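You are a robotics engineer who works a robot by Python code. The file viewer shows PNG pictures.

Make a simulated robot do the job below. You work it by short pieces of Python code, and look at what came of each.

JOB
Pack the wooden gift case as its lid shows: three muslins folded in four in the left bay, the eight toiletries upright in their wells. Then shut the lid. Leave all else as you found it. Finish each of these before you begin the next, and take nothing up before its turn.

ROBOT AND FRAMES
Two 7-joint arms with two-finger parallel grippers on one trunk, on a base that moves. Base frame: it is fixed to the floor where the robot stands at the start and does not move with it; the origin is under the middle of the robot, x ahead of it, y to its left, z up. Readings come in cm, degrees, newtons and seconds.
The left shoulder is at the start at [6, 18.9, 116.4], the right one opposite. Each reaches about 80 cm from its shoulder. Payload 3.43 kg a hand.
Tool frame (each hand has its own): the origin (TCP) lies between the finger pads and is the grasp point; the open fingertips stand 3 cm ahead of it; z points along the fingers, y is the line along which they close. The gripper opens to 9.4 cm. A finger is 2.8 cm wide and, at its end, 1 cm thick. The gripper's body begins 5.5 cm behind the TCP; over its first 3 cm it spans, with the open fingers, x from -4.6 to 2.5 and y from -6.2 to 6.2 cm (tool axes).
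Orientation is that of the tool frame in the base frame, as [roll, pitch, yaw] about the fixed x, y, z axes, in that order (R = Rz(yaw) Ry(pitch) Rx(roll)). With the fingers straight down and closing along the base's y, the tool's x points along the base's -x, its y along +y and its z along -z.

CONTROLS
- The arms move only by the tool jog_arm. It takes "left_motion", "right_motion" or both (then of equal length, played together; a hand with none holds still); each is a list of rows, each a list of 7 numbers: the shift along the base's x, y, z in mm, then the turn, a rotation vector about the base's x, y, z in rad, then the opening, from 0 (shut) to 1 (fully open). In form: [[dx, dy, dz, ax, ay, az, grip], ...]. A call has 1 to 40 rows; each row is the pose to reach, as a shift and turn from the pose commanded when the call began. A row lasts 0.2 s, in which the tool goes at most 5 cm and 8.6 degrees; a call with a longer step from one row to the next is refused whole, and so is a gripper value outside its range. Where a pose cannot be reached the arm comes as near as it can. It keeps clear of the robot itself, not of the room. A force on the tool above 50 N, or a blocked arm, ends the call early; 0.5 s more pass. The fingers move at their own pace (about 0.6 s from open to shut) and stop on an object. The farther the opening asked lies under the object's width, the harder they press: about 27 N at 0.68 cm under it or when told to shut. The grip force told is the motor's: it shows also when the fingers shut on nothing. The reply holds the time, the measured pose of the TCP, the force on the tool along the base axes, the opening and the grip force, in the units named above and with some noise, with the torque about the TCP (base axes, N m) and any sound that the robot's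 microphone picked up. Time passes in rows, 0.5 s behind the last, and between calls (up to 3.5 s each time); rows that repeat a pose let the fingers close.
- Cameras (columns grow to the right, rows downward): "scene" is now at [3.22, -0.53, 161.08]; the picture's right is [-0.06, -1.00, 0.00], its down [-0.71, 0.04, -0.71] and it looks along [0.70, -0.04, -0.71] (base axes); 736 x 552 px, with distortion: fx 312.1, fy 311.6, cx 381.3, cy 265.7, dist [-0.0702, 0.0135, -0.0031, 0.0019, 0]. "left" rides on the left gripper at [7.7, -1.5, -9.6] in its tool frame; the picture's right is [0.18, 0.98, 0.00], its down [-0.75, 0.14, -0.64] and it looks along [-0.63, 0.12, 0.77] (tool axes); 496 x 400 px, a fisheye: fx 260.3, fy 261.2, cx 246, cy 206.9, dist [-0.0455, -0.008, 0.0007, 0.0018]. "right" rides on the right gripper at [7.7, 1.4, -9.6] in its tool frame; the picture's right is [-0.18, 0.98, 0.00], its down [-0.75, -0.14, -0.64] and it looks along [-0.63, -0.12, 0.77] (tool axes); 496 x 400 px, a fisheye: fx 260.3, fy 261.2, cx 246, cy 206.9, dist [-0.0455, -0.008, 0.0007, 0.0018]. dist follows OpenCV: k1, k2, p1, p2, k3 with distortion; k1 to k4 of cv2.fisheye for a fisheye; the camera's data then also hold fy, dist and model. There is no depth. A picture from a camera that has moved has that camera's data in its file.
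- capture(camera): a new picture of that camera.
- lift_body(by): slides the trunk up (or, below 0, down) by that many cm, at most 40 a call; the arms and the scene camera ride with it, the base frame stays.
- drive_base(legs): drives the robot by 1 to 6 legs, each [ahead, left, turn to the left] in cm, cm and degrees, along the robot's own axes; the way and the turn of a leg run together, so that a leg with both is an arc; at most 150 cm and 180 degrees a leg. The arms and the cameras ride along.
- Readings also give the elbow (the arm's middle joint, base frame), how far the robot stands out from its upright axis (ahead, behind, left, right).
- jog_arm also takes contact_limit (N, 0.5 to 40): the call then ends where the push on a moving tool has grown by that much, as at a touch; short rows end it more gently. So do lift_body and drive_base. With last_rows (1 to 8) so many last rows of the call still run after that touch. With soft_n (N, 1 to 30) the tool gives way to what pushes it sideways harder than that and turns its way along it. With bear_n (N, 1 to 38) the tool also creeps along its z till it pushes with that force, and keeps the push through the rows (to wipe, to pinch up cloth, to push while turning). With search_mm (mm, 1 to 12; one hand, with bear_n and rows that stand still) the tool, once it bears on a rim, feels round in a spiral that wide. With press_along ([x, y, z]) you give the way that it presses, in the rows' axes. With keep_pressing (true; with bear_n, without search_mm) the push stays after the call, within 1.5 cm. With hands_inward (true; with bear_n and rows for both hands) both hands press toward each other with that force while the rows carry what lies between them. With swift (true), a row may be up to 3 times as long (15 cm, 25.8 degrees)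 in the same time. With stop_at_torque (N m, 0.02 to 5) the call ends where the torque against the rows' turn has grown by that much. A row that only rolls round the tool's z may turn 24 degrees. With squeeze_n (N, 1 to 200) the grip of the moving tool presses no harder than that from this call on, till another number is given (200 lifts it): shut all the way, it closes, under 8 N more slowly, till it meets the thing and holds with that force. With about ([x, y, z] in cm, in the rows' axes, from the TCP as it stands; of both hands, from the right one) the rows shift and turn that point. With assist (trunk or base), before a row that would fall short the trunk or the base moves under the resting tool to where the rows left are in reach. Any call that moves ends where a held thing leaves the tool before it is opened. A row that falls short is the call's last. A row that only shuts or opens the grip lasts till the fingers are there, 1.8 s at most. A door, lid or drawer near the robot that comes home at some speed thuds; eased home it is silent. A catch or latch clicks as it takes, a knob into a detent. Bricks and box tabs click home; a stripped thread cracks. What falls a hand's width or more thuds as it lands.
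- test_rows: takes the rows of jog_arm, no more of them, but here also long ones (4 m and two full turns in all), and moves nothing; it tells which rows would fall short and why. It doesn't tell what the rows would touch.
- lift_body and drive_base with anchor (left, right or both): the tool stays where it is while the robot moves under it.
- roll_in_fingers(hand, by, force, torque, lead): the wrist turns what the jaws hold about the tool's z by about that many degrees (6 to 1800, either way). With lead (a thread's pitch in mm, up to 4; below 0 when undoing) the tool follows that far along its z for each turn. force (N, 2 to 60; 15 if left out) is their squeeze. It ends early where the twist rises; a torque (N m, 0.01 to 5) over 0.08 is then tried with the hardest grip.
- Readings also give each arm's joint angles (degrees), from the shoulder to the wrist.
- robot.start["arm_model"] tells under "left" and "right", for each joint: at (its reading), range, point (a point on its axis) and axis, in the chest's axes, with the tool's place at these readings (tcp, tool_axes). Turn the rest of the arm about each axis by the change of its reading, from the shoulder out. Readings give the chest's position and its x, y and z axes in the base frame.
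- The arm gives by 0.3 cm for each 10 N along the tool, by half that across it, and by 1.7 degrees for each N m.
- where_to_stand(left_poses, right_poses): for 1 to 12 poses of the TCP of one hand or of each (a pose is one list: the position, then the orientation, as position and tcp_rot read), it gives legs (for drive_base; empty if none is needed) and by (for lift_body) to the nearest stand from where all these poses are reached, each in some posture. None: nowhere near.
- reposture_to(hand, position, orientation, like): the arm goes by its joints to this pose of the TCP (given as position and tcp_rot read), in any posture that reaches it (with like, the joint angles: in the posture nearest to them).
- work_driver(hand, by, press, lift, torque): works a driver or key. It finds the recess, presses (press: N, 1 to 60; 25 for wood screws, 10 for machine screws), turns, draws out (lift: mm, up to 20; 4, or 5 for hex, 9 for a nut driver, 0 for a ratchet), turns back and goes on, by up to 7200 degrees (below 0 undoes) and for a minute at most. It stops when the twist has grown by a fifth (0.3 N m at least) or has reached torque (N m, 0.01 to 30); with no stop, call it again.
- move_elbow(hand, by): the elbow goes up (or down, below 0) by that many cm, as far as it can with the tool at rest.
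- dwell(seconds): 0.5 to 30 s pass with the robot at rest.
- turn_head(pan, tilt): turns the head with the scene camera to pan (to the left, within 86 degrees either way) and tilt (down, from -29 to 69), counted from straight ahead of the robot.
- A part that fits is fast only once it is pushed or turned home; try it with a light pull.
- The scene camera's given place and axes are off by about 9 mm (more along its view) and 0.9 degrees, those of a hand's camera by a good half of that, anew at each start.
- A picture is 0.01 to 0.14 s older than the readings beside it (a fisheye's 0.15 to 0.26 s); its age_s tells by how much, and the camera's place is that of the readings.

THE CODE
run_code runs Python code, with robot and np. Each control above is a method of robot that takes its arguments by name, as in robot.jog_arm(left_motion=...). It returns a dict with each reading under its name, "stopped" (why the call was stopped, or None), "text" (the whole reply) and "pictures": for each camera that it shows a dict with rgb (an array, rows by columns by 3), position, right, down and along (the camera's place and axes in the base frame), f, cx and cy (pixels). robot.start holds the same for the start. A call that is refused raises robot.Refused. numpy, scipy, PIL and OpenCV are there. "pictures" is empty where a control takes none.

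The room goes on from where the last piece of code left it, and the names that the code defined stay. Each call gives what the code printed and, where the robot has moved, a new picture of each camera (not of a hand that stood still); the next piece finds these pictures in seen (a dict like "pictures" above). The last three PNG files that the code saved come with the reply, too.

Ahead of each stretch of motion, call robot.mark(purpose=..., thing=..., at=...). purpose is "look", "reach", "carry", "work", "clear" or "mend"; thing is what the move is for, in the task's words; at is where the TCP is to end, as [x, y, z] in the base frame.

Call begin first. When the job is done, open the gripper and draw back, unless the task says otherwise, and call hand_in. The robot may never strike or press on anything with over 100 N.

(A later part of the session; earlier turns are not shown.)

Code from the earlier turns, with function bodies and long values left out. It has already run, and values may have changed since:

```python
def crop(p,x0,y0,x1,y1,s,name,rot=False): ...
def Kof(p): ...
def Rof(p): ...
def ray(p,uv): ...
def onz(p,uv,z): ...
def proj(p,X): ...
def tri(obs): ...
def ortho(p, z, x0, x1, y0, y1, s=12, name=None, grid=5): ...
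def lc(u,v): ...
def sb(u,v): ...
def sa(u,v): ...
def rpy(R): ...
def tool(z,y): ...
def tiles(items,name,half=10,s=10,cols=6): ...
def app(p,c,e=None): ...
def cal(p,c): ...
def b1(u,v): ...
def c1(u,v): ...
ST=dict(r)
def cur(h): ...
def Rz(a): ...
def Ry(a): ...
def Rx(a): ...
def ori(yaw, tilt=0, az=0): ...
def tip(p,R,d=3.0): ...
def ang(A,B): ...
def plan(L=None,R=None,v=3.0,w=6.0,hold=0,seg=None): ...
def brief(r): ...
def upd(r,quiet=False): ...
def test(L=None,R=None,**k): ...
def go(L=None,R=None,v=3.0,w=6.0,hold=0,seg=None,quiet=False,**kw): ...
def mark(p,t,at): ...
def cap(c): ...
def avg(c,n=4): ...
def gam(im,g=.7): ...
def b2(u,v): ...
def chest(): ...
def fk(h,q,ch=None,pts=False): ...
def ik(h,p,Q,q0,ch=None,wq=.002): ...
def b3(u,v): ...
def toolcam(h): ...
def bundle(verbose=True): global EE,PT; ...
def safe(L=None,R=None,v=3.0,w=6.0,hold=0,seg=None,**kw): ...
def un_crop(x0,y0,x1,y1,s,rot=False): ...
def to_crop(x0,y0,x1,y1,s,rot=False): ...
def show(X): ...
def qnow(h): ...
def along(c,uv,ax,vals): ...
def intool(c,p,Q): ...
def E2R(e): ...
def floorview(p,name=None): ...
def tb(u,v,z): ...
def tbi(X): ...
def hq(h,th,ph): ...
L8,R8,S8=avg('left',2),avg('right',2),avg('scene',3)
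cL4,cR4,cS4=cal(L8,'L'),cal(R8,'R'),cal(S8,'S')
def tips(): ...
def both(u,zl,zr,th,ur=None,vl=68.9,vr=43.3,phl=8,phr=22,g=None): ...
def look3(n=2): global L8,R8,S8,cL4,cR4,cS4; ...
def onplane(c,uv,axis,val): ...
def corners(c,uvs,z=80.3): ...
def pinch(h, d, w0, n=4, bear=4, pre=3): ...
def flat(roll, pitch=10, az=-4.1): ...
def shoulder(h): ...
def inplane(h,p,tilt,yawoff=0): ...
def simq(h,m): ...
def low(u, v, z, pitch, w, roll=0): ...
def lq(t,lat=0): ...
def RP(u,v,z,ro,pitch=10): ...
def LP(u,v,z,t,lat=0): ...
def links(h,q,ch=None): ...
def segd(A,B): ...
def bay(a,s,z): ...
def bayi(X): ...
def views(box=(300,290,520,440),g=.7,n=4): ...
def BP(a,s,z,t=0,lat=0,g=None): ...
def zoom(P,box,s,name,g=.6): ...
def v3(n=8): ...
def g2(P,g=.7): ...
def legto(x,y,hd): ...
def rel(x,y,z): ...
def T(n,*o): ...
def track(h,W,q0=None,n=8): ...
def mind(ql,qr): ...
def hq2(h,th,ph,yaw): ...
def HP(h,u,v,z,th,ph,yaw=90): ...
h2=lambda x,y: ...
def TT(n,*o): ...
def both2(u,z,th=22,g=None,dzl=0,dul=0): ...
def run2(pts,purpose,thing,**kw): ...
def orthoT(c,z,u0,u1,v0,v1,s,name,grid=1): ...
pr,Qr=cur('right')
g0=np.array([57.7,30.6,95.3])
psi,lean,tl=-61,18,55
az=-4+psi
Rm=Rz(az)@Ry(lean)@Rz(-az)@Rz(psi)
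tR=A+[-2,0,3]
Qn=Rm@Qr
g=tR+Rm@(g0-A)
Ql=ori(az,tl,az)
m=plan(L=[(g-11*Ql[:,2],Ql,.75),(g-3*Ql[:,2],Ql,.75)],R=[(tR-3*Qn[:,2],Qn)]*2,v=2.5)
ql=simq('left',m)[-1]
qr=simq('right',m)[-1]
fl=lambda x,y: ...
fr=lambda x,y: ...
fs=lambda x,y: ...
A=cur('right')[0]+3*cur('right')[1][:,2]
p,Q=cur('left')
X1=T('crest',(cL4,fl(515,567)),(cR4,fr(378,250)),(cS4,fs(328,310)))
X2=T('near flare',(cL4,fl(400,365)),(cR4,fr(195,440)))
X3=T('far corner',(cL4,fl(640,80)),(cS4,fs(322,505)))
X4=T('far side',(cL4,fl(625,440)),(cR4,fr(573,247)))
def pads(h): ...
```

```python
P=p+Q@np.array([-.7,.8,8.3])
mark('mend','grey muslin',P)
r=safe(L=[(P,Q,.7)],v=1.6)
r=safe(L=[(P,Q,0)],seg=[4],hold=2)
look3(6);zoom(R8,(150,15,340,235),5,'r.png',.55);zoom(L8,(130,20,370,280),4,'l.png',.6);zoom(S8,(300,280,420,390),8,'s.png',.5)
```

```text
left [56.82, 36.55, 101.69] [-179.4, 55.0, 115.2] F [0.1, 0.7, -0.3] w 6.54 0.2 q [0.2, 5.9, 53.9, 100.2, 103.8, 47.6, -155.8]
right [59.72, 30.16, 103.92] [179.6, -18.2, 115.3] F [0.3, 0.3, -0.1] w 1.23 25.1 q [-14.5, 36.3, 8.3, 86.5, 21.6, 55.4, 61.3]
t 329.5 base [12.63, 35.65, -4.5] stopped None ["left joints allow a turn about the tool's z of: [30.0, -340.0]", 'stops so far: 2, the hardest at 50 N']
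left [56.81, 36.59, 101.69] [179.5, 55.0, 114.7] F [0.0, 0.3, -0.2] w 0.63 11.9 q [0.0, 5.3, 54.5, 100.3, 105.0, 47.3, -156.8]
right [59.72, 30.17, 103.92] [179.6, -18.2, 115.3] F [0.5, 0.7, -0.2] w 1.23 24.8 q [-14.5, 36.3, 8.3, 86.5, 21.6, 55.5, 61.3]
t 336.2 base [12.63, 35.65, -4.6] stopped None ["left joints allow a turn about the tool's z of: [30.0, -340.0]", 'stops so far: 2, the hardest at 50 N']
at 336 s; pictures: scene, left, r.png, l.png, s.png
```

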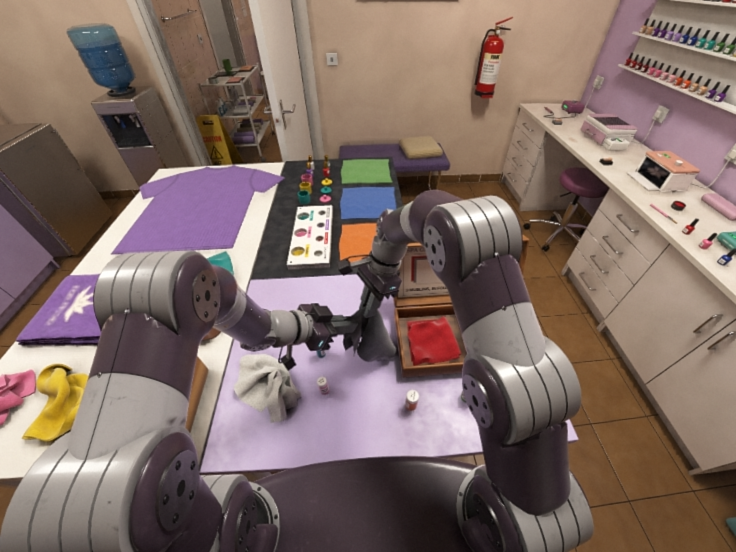

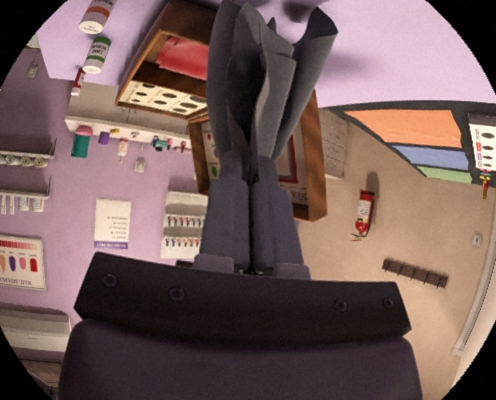

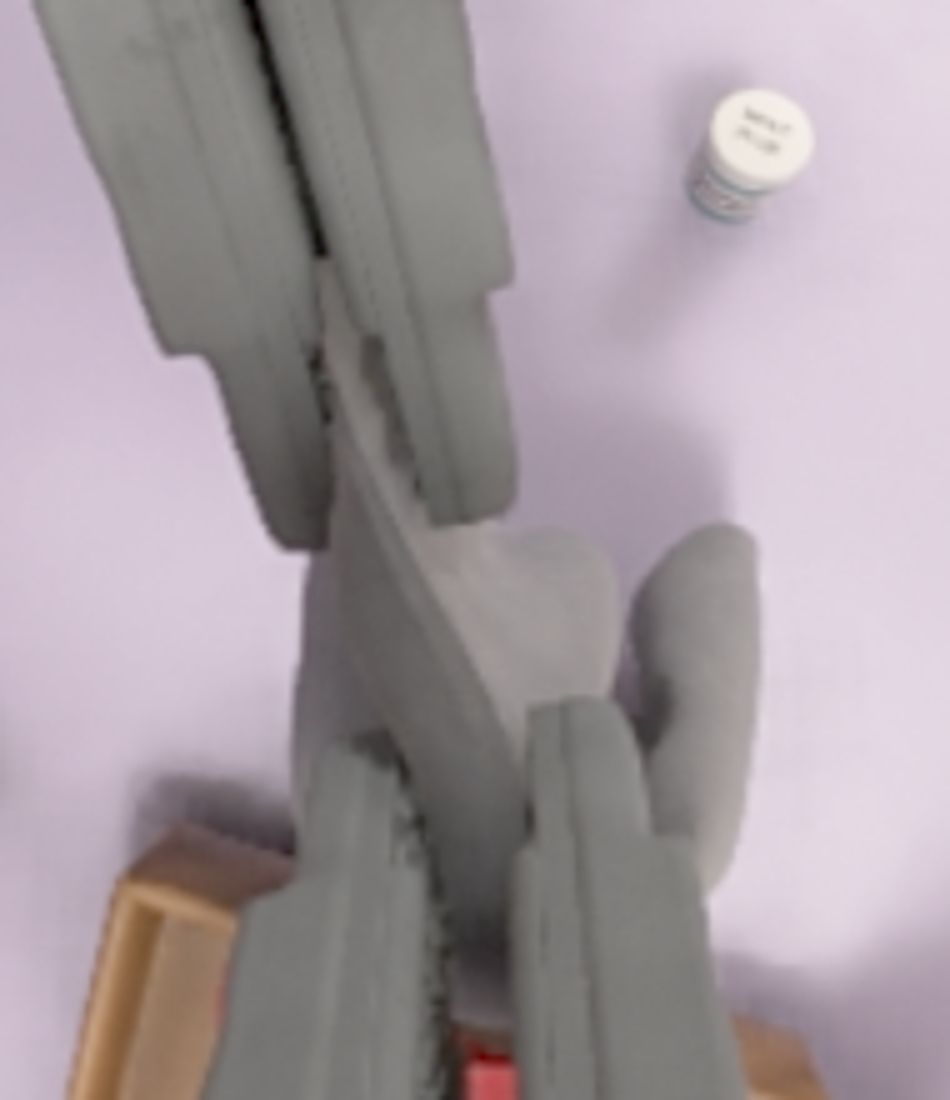

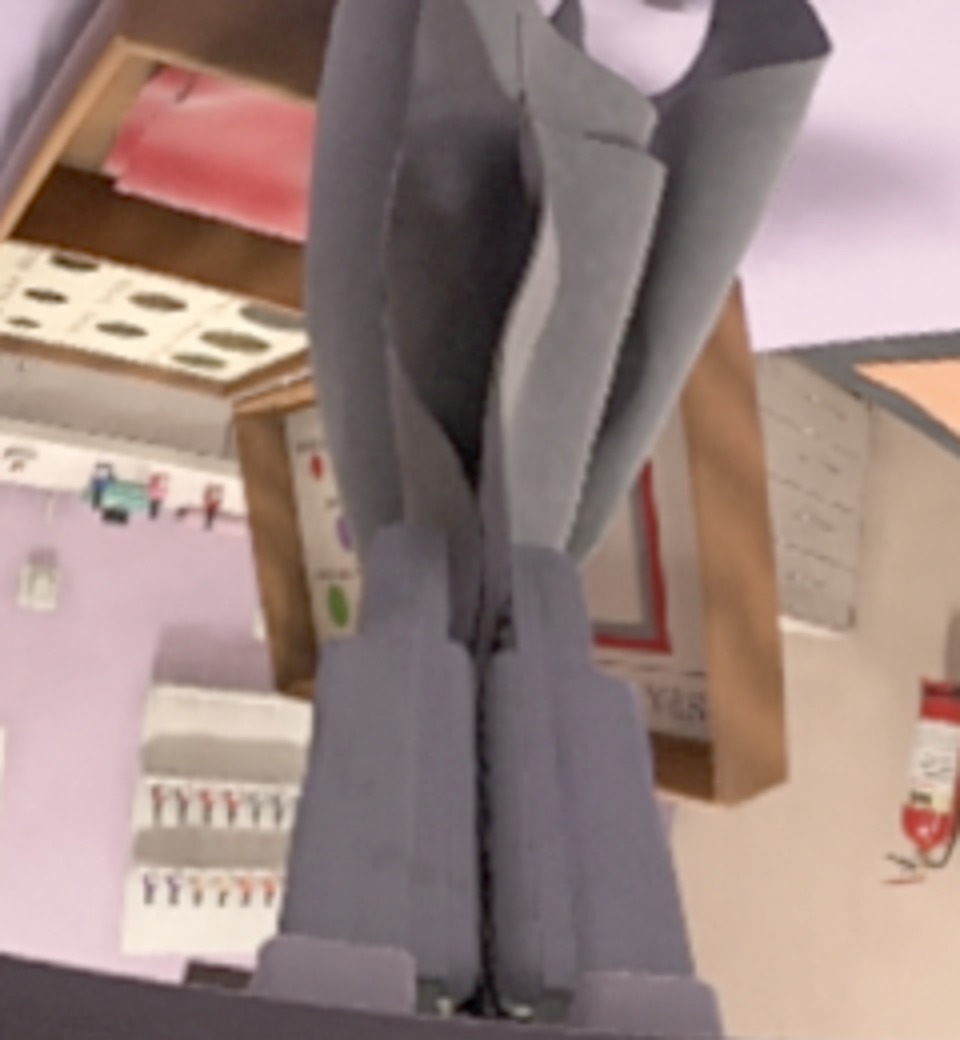

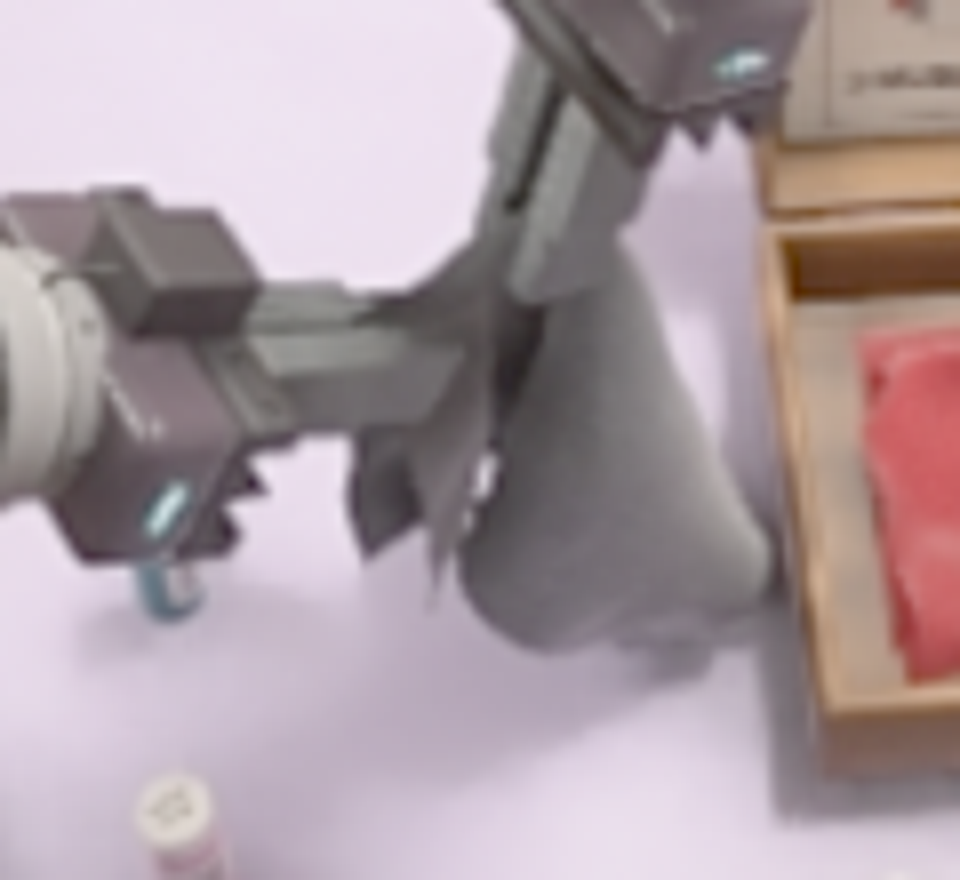

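```python
pr,Qr=cur('right');pl,Ql=cur('left');tL=pl+3*Ql[:,2]
Ql2=ori(-60,12,-40);t2=tL+[0,-1,3]
WR=[(pr,Qr,.5),(pr-3*Qr[:,2]+[0,-4,0],Qr,.5),((50,12,110),ori(-20,8,10),.5),((46,2,111),ori(10,15,20),.5)]
WL=[(pl,Ql,0),(pl,Ql,0),(tL+[0,0,2]-3*ori(-63,35,-58)[:,2],ori(-63,35,-58),0),(t2-3*Ql2[:,2],Ql2,0)]
m=plan(L=WL,R=WR,seg=[1,3,7,6]);print(robot.test_rows(**m)['text'][:300],simq('left',m)[-1],simq('right',m)[-1])
mark('mend','grey muslin',WL[-1][0])
r=safe(L=WL,R=WR,seg=[1,3,7,6],hold=2)
look3(8);zoom(R8,(0,0,496,400),2,'r.png',.55);zoom(L8,(130,20,370,280),4,'l.png',.6);zoom(S8,(300,280,420,390),8,'s.png',.5)
```

```text
right hand would fall short: row 3, 4, 5, 6 (row 3: joint 6 at its end (1 is at the shoulder); short by 1.1 cm and 0.0 degrees; another posture of the arm reaches the last pose; with assist the robot looks for a place from which the rows are in reach) ([-23.0, 25.0, 3.0, 109.0, 5.0, 31.0, -37.0], 0.0) ([30.0, 12.0, -9.0, 133.0, 21.0, 36.0, -61.0], 0.0)
NOT RUN: right hand would fall short: row 3, 4, 5, 6 (row 3: joint 6 at its end (1 is at the shoulder); short by 1.1 cm and 0.0 degrees; another posture of the arm reaches the last pose; with assist the robot looks for a place from which the rows are in reach)
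Traceback (most recent call last):
  File "code163", line 7, in <module>
    r=safe(L=WL,R=WR,seg=[1,3,7,6],hold=2)
  File "code20", line 5, in safe
    print('NOT RUN:',t);raise RuntimeError('reach')
                        ^^^^^^^^^^^^^^^^^^^^^^^^^^^
RuntimeError: reach
at 336 s; pictures: scene
```

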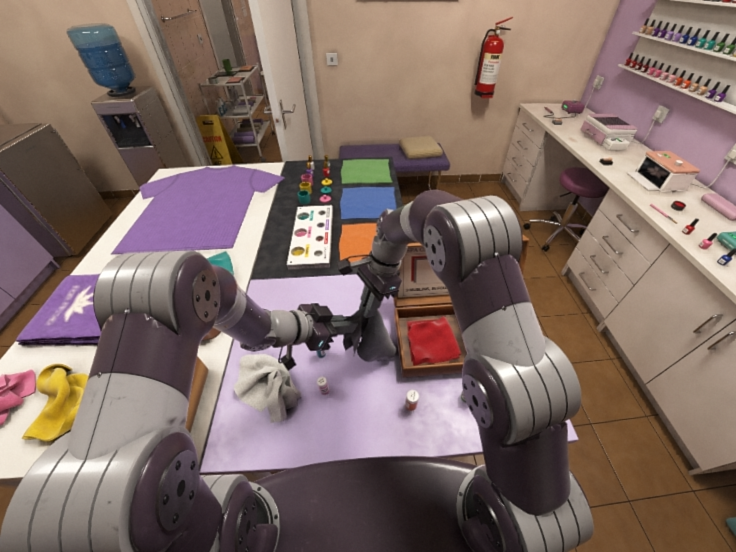

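```python
WR=[(pr,Qr,.5),(pr+[0,-5,1.5],ori(-55,6,70),.5),((52,13,109),ori(-20,8,10),.5),((47,3,110),ori(10,15,20),.5)]
m=plan(L=WL,R=WR,seg=[1,3,7,6]);print(robot.test_rows(**m)['text'][:300])
mark('mend','grey muslin',WL[-1][0])
r=safe(L=WL,R=WR,seg=[1,3,7,6],hold=2)
look3(8);zoom(R8,(0,0,496,400),2,'r.png',.55);zoom(L8,(130,20,370,280),4,'l.png',.6);zoom(S8,(300,280,420,390),8,'s.png',.5)
```

```text
every row is in reach
left [57.36, 33.69, 105.89] [175.7, 11.2, 119.7] F [0.0, 0.3, -0.7] w 0.63 11.9 q [-23.0, 25.1, 3.8, 109.2, 4.8, 30.1, -36.2]
right [47.03, 3.04, 109.98] [177.5, 14.8, -170.4] F [0.1, 0.5, -0.4] w 4.74 0.1 q [26.7, 0.7, 15.7, 120.8, 20.5, 34.7, -57.3]
t 341.4 base [12.63, 35.65, -4.6] stopped None ["left joints allow a turn about the tool's z of: [130.0, -210.0]", "right joints allow a turn about the tool's z of: [230.0, -110.0]", 'stops so far: 2, the hardest at 50 N']
at 342 s; pictures: scene, right, left, r.png, l.png, s.png
```

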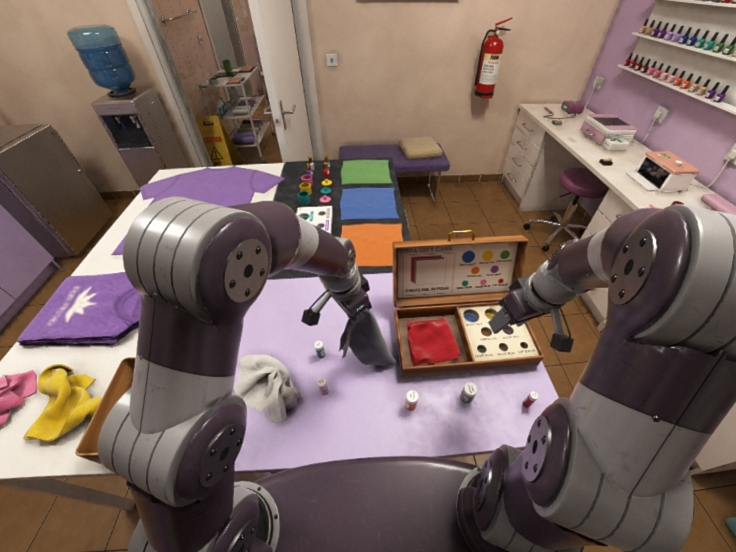

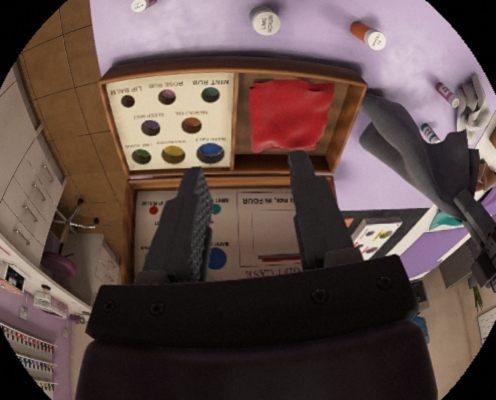

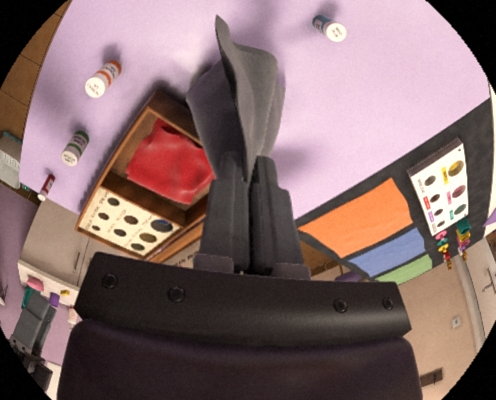

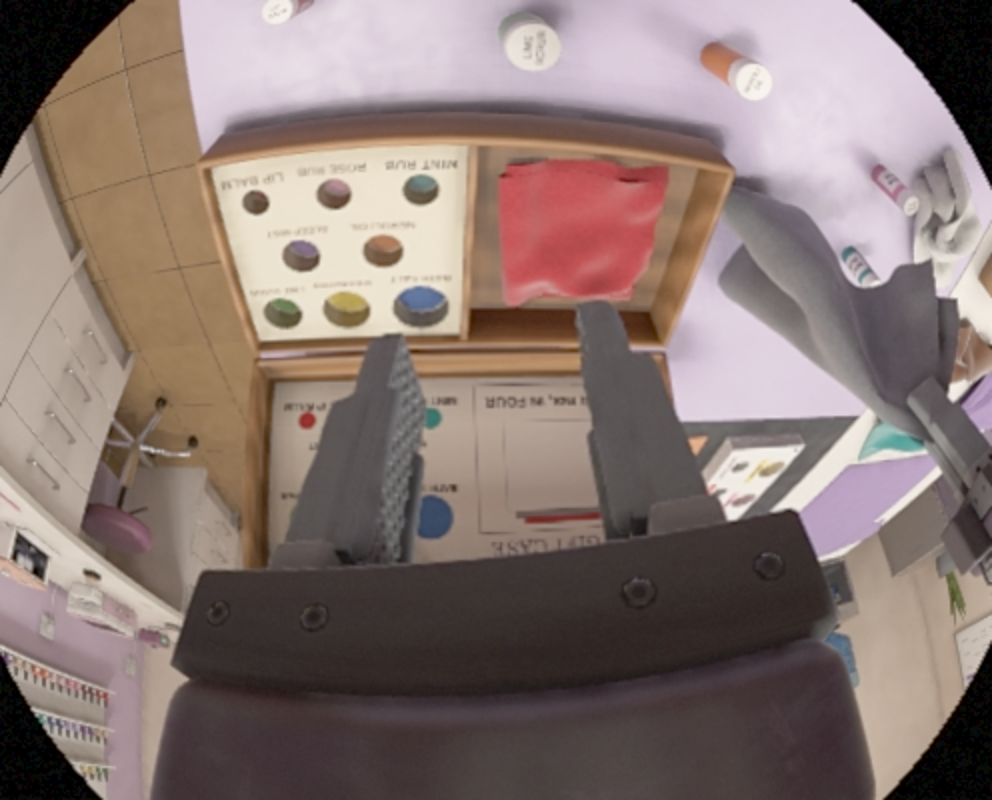

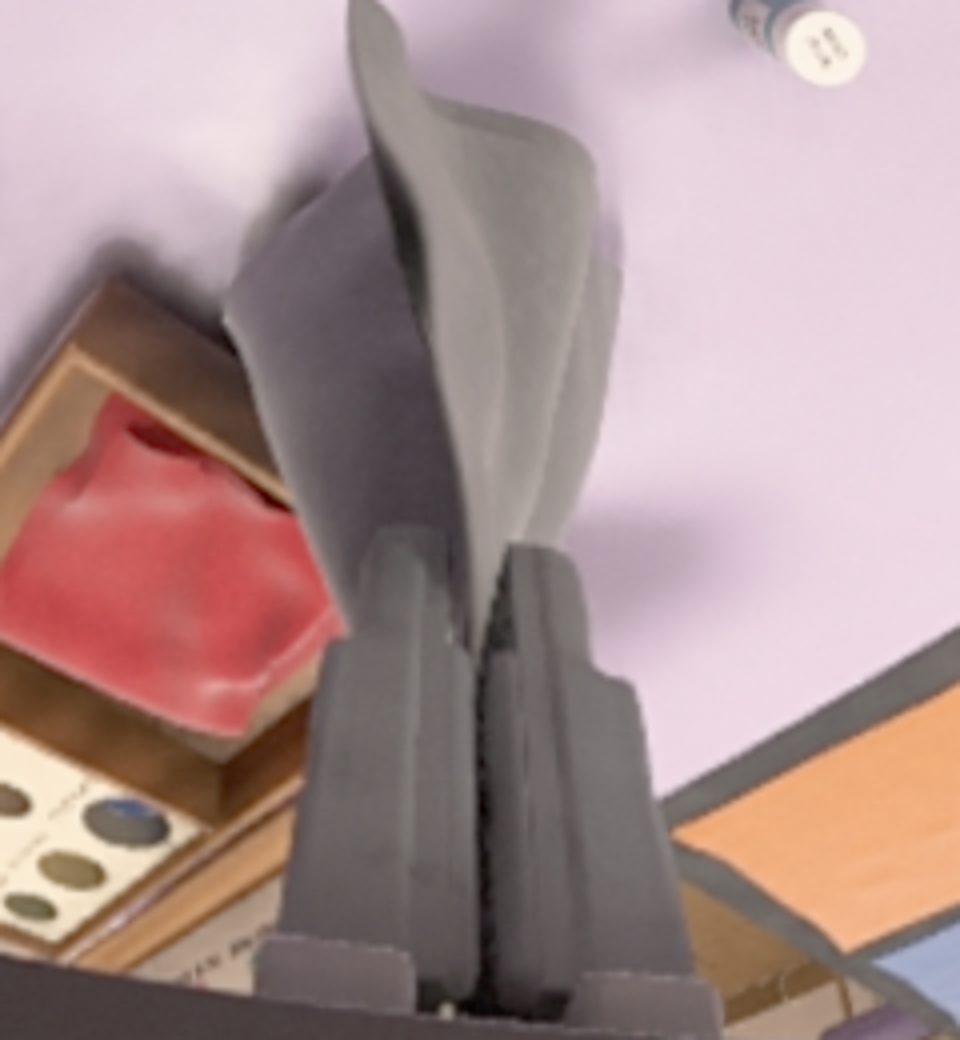

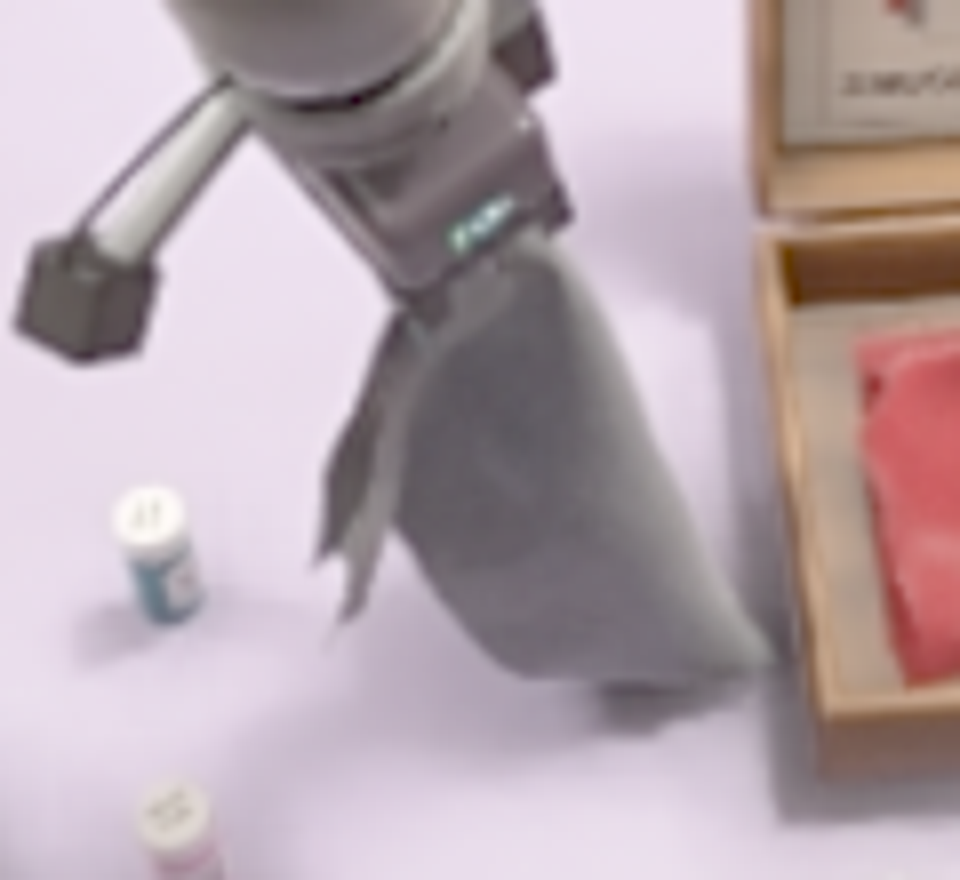

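```python
look3(6)
from PIL import Image
import inspect
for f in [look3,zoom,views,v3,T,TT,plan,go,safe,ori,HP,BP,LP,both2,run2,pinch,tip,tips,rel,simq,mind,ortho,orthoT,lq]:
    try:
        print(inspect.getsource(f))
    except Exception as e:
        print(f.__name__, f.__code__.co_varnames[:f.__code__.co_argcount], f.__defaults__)
Image.fromarray(np.clip(L8,0,255).astype(np.uint8)).resize((992,800),Image.LANCZOS).save('L.png') if isinstance(L8,np.ndarray) else print(type(L8))
```

```text
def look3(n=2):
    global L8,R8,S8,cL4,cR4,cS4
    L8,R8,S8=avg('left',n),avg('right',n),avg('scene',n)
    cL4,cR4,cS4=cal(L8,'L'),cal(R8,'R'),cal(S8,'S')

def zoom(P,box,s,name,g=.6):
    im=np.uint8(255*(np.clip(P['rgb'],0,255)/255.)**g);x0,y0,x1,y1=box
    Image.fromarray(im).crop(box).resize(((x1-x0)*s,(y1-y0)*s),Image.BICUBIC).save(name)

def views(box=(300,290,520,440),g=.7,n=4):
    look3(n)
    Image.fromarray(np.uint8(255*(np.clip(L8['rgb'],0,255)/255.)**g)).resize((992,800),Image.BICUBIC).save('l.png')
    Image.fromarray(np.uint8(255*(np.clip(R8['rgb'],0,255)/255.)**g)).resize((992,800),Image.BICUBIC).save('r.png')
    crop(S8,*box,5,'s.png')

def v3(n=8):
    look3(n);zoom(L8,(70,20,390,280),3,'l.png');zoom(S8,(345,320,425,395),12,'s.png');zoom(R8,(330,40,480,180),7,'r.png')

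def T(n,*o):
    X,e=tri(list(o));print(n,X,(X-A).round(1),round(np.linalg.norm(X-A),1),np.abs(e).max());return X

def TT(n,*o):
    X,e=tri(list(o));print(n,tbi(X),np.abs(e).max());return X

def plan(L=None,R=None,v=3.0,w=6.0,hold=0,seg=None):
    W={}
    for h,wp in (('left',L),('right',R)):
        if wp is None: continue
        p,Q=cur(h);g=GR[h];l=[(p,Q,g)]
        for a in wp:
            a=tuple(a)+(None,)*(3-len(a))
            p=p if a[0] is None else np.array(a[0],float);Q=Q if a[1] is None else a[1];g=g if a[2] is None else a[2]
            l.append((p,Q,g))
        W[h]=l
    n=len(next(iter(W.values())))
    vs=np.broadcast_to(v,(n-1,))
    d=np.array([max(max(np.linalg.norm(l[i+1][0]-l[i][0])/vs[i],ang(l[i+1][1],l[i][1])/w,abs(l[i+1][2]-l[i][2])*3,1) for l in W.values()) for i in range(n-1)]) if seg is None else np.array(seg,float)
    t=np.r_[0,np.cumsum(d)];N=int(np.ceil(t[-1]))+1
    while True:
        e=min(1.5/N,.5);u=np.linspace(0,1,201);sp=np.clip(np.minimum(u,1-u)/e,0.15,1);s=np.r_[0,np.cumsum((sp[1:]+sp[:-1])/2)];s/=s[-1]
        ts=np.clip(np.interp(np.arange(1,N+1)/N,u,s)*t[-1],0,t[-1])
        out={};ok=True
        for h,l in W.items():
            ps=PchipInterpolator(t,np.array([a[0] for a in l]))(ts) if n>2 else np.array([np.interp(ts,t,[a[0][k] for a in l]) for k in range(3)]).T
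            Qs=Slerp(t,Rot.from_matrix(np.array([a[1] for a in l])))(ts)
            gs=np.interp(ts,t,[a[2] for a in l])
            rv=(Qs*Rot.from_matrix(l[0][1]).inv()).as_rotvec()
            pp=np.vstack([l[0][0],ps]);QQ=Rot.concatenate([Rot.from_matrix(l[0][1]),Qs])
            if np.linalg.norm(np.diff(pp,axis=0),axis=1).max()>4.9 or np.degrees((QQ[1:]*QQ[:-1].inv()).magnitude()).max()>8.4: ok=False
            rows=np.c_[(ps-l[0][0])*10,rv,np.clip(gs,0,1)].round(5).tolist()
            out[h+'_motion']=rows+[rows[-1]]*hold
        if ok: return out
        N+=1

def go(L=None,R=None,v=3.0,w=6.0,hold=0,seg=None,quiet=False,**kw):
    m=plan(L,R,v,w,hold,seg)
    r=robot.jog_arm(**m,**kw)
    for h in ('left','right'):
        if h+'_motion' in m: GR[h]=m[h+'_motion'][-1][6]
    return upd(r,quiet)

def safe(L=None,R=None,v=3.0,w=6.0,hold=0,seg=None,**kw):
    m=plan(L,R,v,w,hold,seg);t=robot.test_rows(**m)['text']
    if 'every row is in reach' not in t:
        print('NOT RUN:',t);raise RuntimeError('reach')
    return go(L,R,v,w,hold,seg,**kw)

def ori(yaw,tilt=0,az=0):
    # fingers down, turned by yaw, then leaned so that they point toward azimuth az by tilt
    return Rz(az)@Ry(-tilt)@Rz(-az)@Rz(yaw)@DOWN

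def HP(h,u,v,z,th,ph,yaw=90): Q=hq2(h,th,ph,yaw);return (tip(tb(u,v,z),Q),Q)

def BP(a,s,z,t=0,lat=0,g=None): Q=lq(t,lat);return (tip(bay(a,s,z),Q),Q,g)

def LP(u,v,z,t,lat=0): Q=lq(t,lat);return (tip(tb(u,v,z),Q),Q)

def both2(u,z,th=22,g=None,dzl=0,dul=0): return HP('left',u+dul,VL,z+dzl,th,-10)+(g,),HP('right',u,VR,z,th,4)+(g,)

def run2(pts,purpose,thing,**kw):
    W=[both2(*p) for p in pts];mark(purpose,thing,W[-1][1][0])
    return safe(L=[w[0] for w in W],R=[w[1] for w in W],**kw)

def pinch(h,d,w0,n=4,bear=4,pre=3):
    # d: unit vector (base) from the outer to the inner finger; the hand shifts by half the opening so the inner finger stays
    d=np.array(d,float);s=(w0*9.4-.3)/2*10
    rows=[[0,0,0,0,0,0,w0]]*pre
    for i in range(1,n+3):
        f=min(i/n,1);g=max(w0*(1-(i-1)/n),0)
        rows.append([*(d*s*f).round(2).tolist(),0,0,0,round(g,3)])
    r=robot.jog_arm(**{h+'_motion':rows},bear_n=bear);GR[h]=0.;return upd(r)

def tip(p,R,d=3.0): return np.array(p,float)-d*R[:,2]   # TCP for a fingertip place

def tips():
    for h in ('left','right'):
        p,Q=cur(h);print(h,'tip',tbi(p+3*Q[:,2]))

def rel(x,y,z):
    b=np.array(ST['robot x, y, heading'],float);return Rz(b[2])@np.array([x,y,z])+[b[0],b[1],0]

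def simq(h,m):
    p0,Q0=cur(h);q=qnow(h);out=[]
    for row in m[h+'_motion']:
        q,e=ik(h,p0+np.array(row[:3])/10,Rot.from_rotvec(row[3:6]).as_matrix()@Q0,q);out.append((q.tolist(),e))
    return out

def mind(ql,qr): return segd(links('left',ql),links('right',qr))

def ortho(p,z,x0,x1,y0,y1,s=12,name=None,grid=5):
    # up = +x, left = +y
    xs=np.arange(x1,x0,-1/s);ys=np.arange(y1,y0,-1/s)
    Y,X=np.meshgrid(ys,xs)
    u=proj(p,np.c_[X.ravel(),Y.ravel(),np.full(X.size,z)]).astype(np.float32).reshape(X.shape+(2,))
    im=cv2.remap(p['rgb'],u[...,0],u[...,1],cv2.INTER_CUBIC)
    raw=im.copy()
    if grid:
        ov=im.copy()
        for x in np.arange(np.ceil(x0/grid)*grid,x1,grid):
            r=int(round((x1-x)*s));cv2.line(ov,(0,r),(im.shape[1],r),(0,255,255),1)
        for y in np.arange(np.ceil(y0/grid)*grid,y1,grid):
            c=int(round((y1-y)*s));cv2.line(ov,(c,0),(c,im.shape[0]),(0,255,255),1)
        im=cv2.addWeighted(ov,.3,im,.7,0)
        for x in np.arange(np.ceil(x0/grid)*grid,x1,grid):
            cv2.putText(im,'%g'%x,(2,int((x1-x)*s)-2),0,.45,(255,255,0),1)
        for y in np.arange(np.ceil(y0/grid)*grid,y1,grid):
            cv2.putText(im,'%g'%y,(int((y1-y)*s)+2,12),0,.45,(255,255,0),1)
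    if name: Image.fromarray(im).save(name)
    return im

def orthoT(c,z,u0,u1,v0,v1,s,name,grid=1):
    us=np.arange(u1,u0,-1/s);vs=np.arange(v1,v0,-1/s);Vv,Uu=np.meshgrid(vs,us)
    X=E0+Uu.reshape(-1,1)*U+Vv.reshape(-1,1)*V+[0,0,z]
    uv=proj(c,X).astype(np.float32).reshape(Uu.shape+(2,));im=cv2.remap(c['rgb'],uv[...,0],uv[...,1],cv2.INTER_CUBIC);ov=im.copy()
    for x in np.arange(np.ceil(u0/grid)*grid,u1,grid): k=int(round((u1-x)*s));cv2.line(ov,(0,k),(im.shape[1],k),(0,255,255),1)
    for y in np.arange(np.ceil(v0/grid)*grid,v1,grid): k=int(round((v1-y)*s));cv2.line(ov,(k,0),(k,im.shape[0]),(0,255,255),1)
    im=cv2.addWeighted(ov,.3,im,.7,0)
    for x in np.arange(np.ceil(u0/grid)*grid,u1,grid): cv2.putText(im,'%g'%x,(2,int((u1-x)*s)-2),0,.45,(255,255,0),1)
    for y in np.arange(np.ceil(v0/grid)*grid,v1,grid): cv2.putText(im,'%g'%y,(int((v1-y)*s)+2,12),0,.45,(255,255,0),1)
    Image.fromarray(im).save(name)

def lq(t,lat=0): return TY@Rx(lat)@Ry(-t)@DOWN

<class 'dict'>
at 342 s; pictures: none, as the robot has not moved
```

```python
views((230,170,520,420),n=6)
print(ST)
```

```text
{'stopped': None, 'text': "time: 341.4\nleft_position: [57.36, 33.69, 105.89]\nleft_tcp_rot: [175.7, 11.2, 119.7]\nleft_wrist_force: [0.0, 0.3, -0.7]\nleft_mean force: [-0.1, 0.45, -0.55]\nleft_wrist_torque: [-0.03, -0.02, -0.02]\nleft_gripper_width: 0.63\nleft_gripper_force: 11.9\nleft_joint angles: [-23.0, 25.1, 3.8, 109.2, 4.8, 30.1, -36.2]\nleft_elbow: [35.6, 46.0, 143.89]\nright_position: [47.03, 3.04, 109.98]\nright_tcp_rot: [177.5, 14.8, -170.4]\nright_wrist_force: [0.1, 0.5, -0.4]\nright_mean force: [-0.03, 0.07, -0.55]\nright_wrist_torque: [-0.04, 0.0, -0.04]\nright_gripper_width: 4.74\nright_gripper_force: 0.1\nright_joint angles: [26.7, 0.7, 15.7, 120.8, 20.5, 34.7,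 -57.3]\nright_elbow: [24.02, 12.29, 147.4]\nleft joints allow a turn about the tool's z of: [130.0, -210.0]\nright joints allow a turn about the tool's z of: [230.0, -110.0]\ntrunk travel left (down, up): [-74.2, 24.8]\nrobot x, y, heading: [12.63, 35.65, -4.6]\nstands out: [49.0, 26.0, 27.0, 38.0]\nchest position: [12.8, 35.63, 117.23]\nchest axes: [[0.9968, -0.0794, -0.0013], [0.0794, 0.9968, 0.0007], [0.0012, -0.0008, 1.0]]\nhead pan, tilt: [-3.6, 45.0]\nstops so far: 2, the hardest at 50 N", 'time': 341.4, 'left_position': [57.36, 33.69, 105.89], 'left_tcp_rot': [175.7, 11.2, 119.7], 'left_wrist_force': [0.0, 0.3, -0.7], 'left_wrist_torque': [-0.03, -0.02, -0.02], 'left_gripper_width': 0.63, 'left_gripper_force': 11.9, 'left_joint angles': [-23.0, 25.1, 3.8, 109.2, 4.8, 30.1, -36.2], 'left_elbow': [35.6, 46.0, 143.89], 'right_position': [47.03, 3.04, 109.98], 'right_tcp_rot': [177.5, 14.8, -170.4], 'right_wrist_force': [0.1, 0.5, -0.4], 'right_wrist_torque': [-0.04, 0.0, -0.04], 'right_gripper_width': 4.74, 'right_gripper_force': 0.1, 'right_joint angles': [26.7, 0.7, 15.7, 120.8, 20.5, 34.7, -57.3], 'right_elbow': [24.02, 12.29, 147.4], 'trunk travel left (down, up)': [-74.2, 24.8], 'robot x, y, heading': [12.63, 35.65, -4.6], 'stands out': [49.0, 26.0, 27.0, 38.0], 'chest position': [12.8, 35.63, 117.23], 'chest axes': [[0.9968, -0.0794, -0.0013], [0.0794, 0.9968, 0.0007], [0.0012, -0.0008, 1.0]], 'head pan, tilt': [-3.6, 45.0], 'pictures': {}, "left joints allow a turn about the tool's z of": [130.0, -210.0], "right joints allow a turn about the tool's z of": [230.0, -110.0], 'left hand out of reach, approached as far as the arm can': 'row 4 (row 4: joint 3, 7 at its end (1 is at the shoulder); short by 1.7 cm and 2.0 degrees)', 'stops so far': '2, the hardest at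 50 N', 'stopped in row 4 (left hand)': 'the force on the tool passed its limit at 50 N (the readings are from after the stop); the commanded pose is now the measured one', 'left_mean force': [-0.1, 0.45, -0.55], 'right_mean force': [-0.03, 0.07, -0.55], 'stopped in row 9 (left hand)': 'the arm was blocked (arm near the other arm); the commanded pose is now the measured one', 'right hand out of reach, approached as far as the arm can': 'row 1'}
at 342 s; pictures: l.png, r.png, s.png
```

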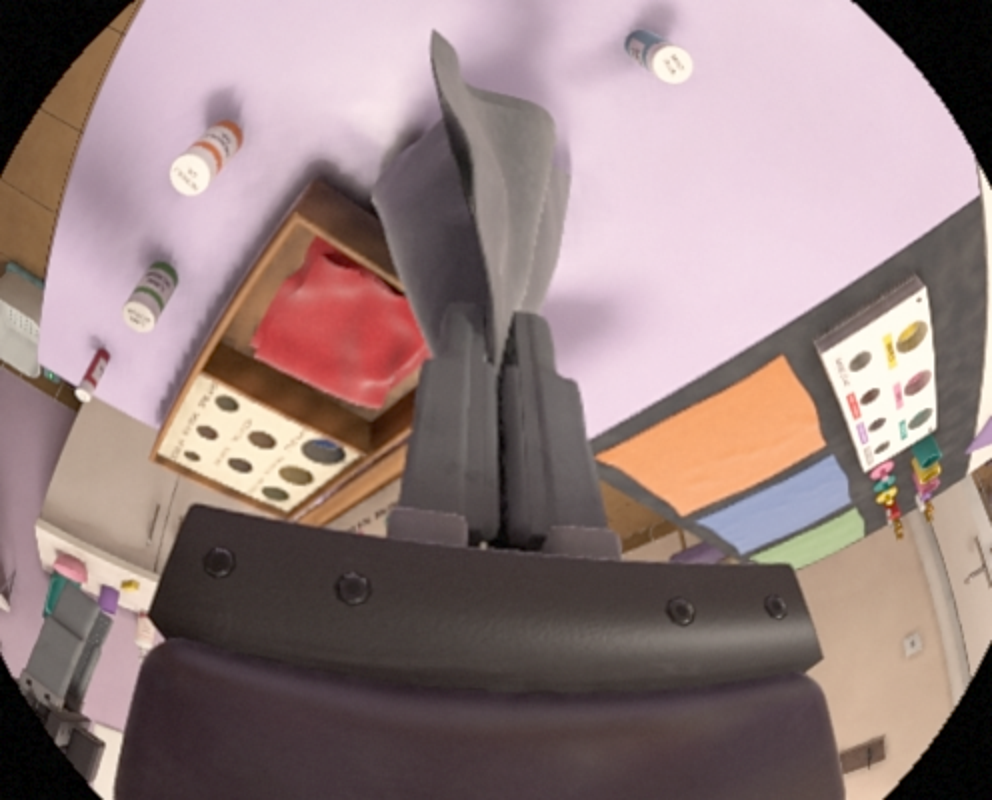

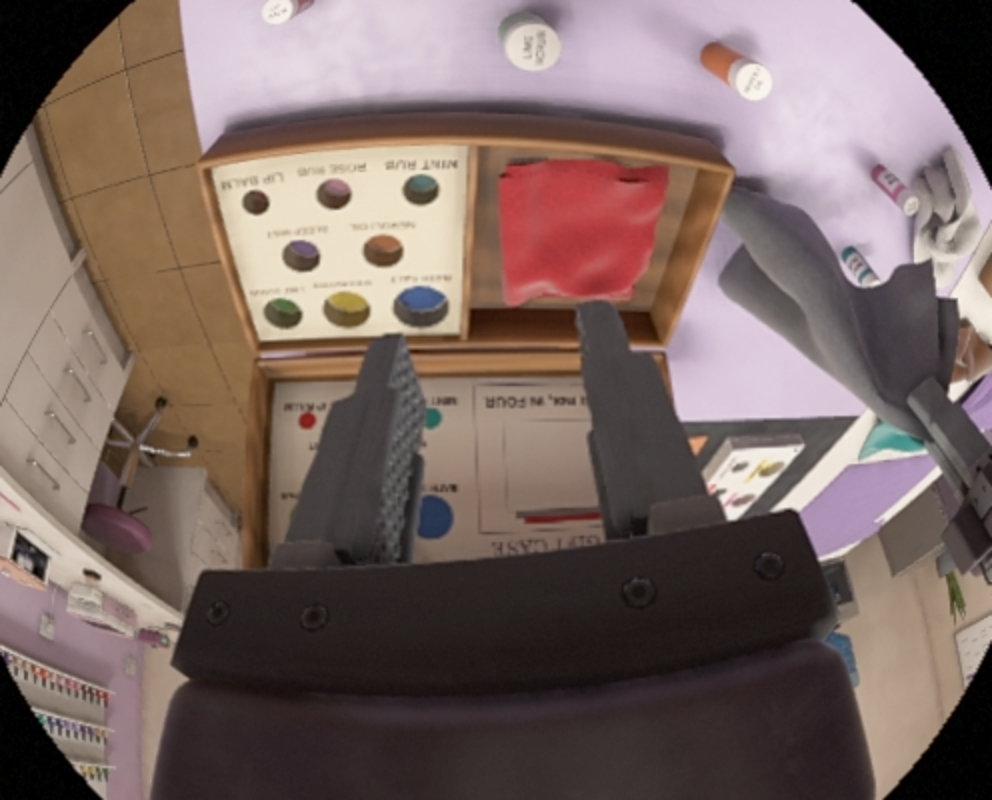

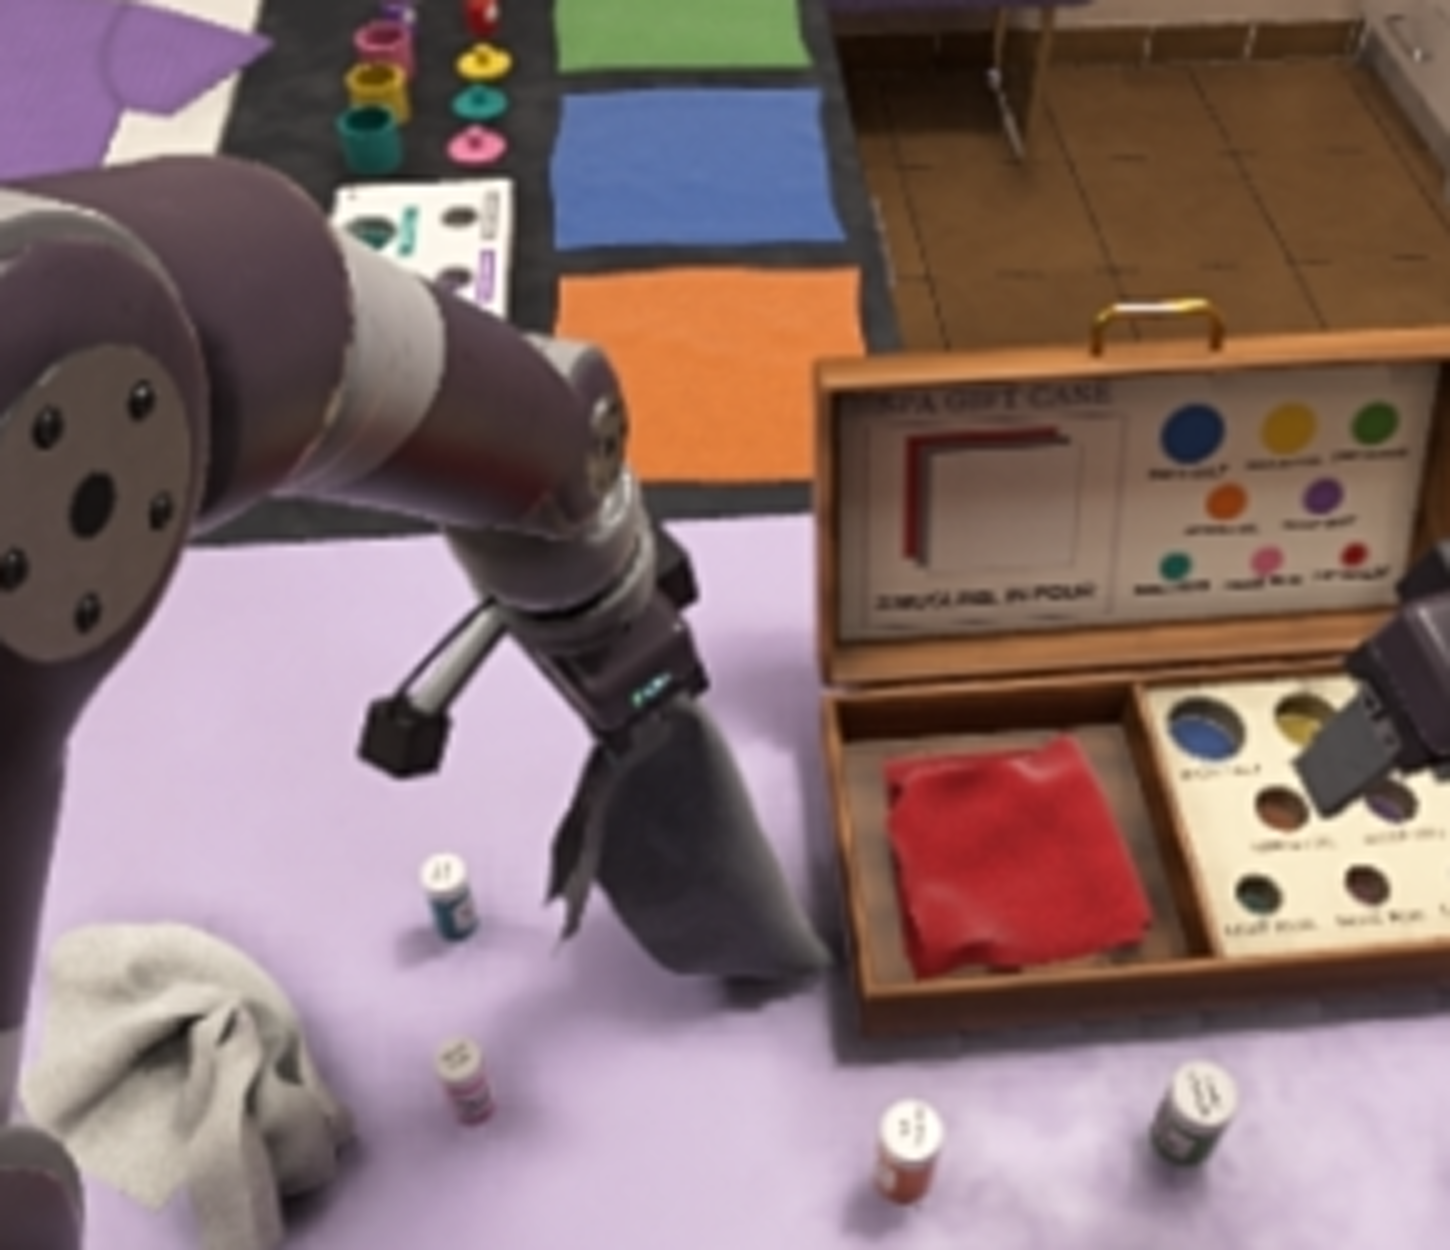

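```python
look3(10)
zoom(L8,(160,0,320,200),6,'l.png',.55);zoom(S8,(330,295,410,380),12,'s.png',.55);zoom(R8,(345,75,496,235),7,'r.png',.55)
```

```text
at 342 s; pictures: l.png, s.png, r.png
```

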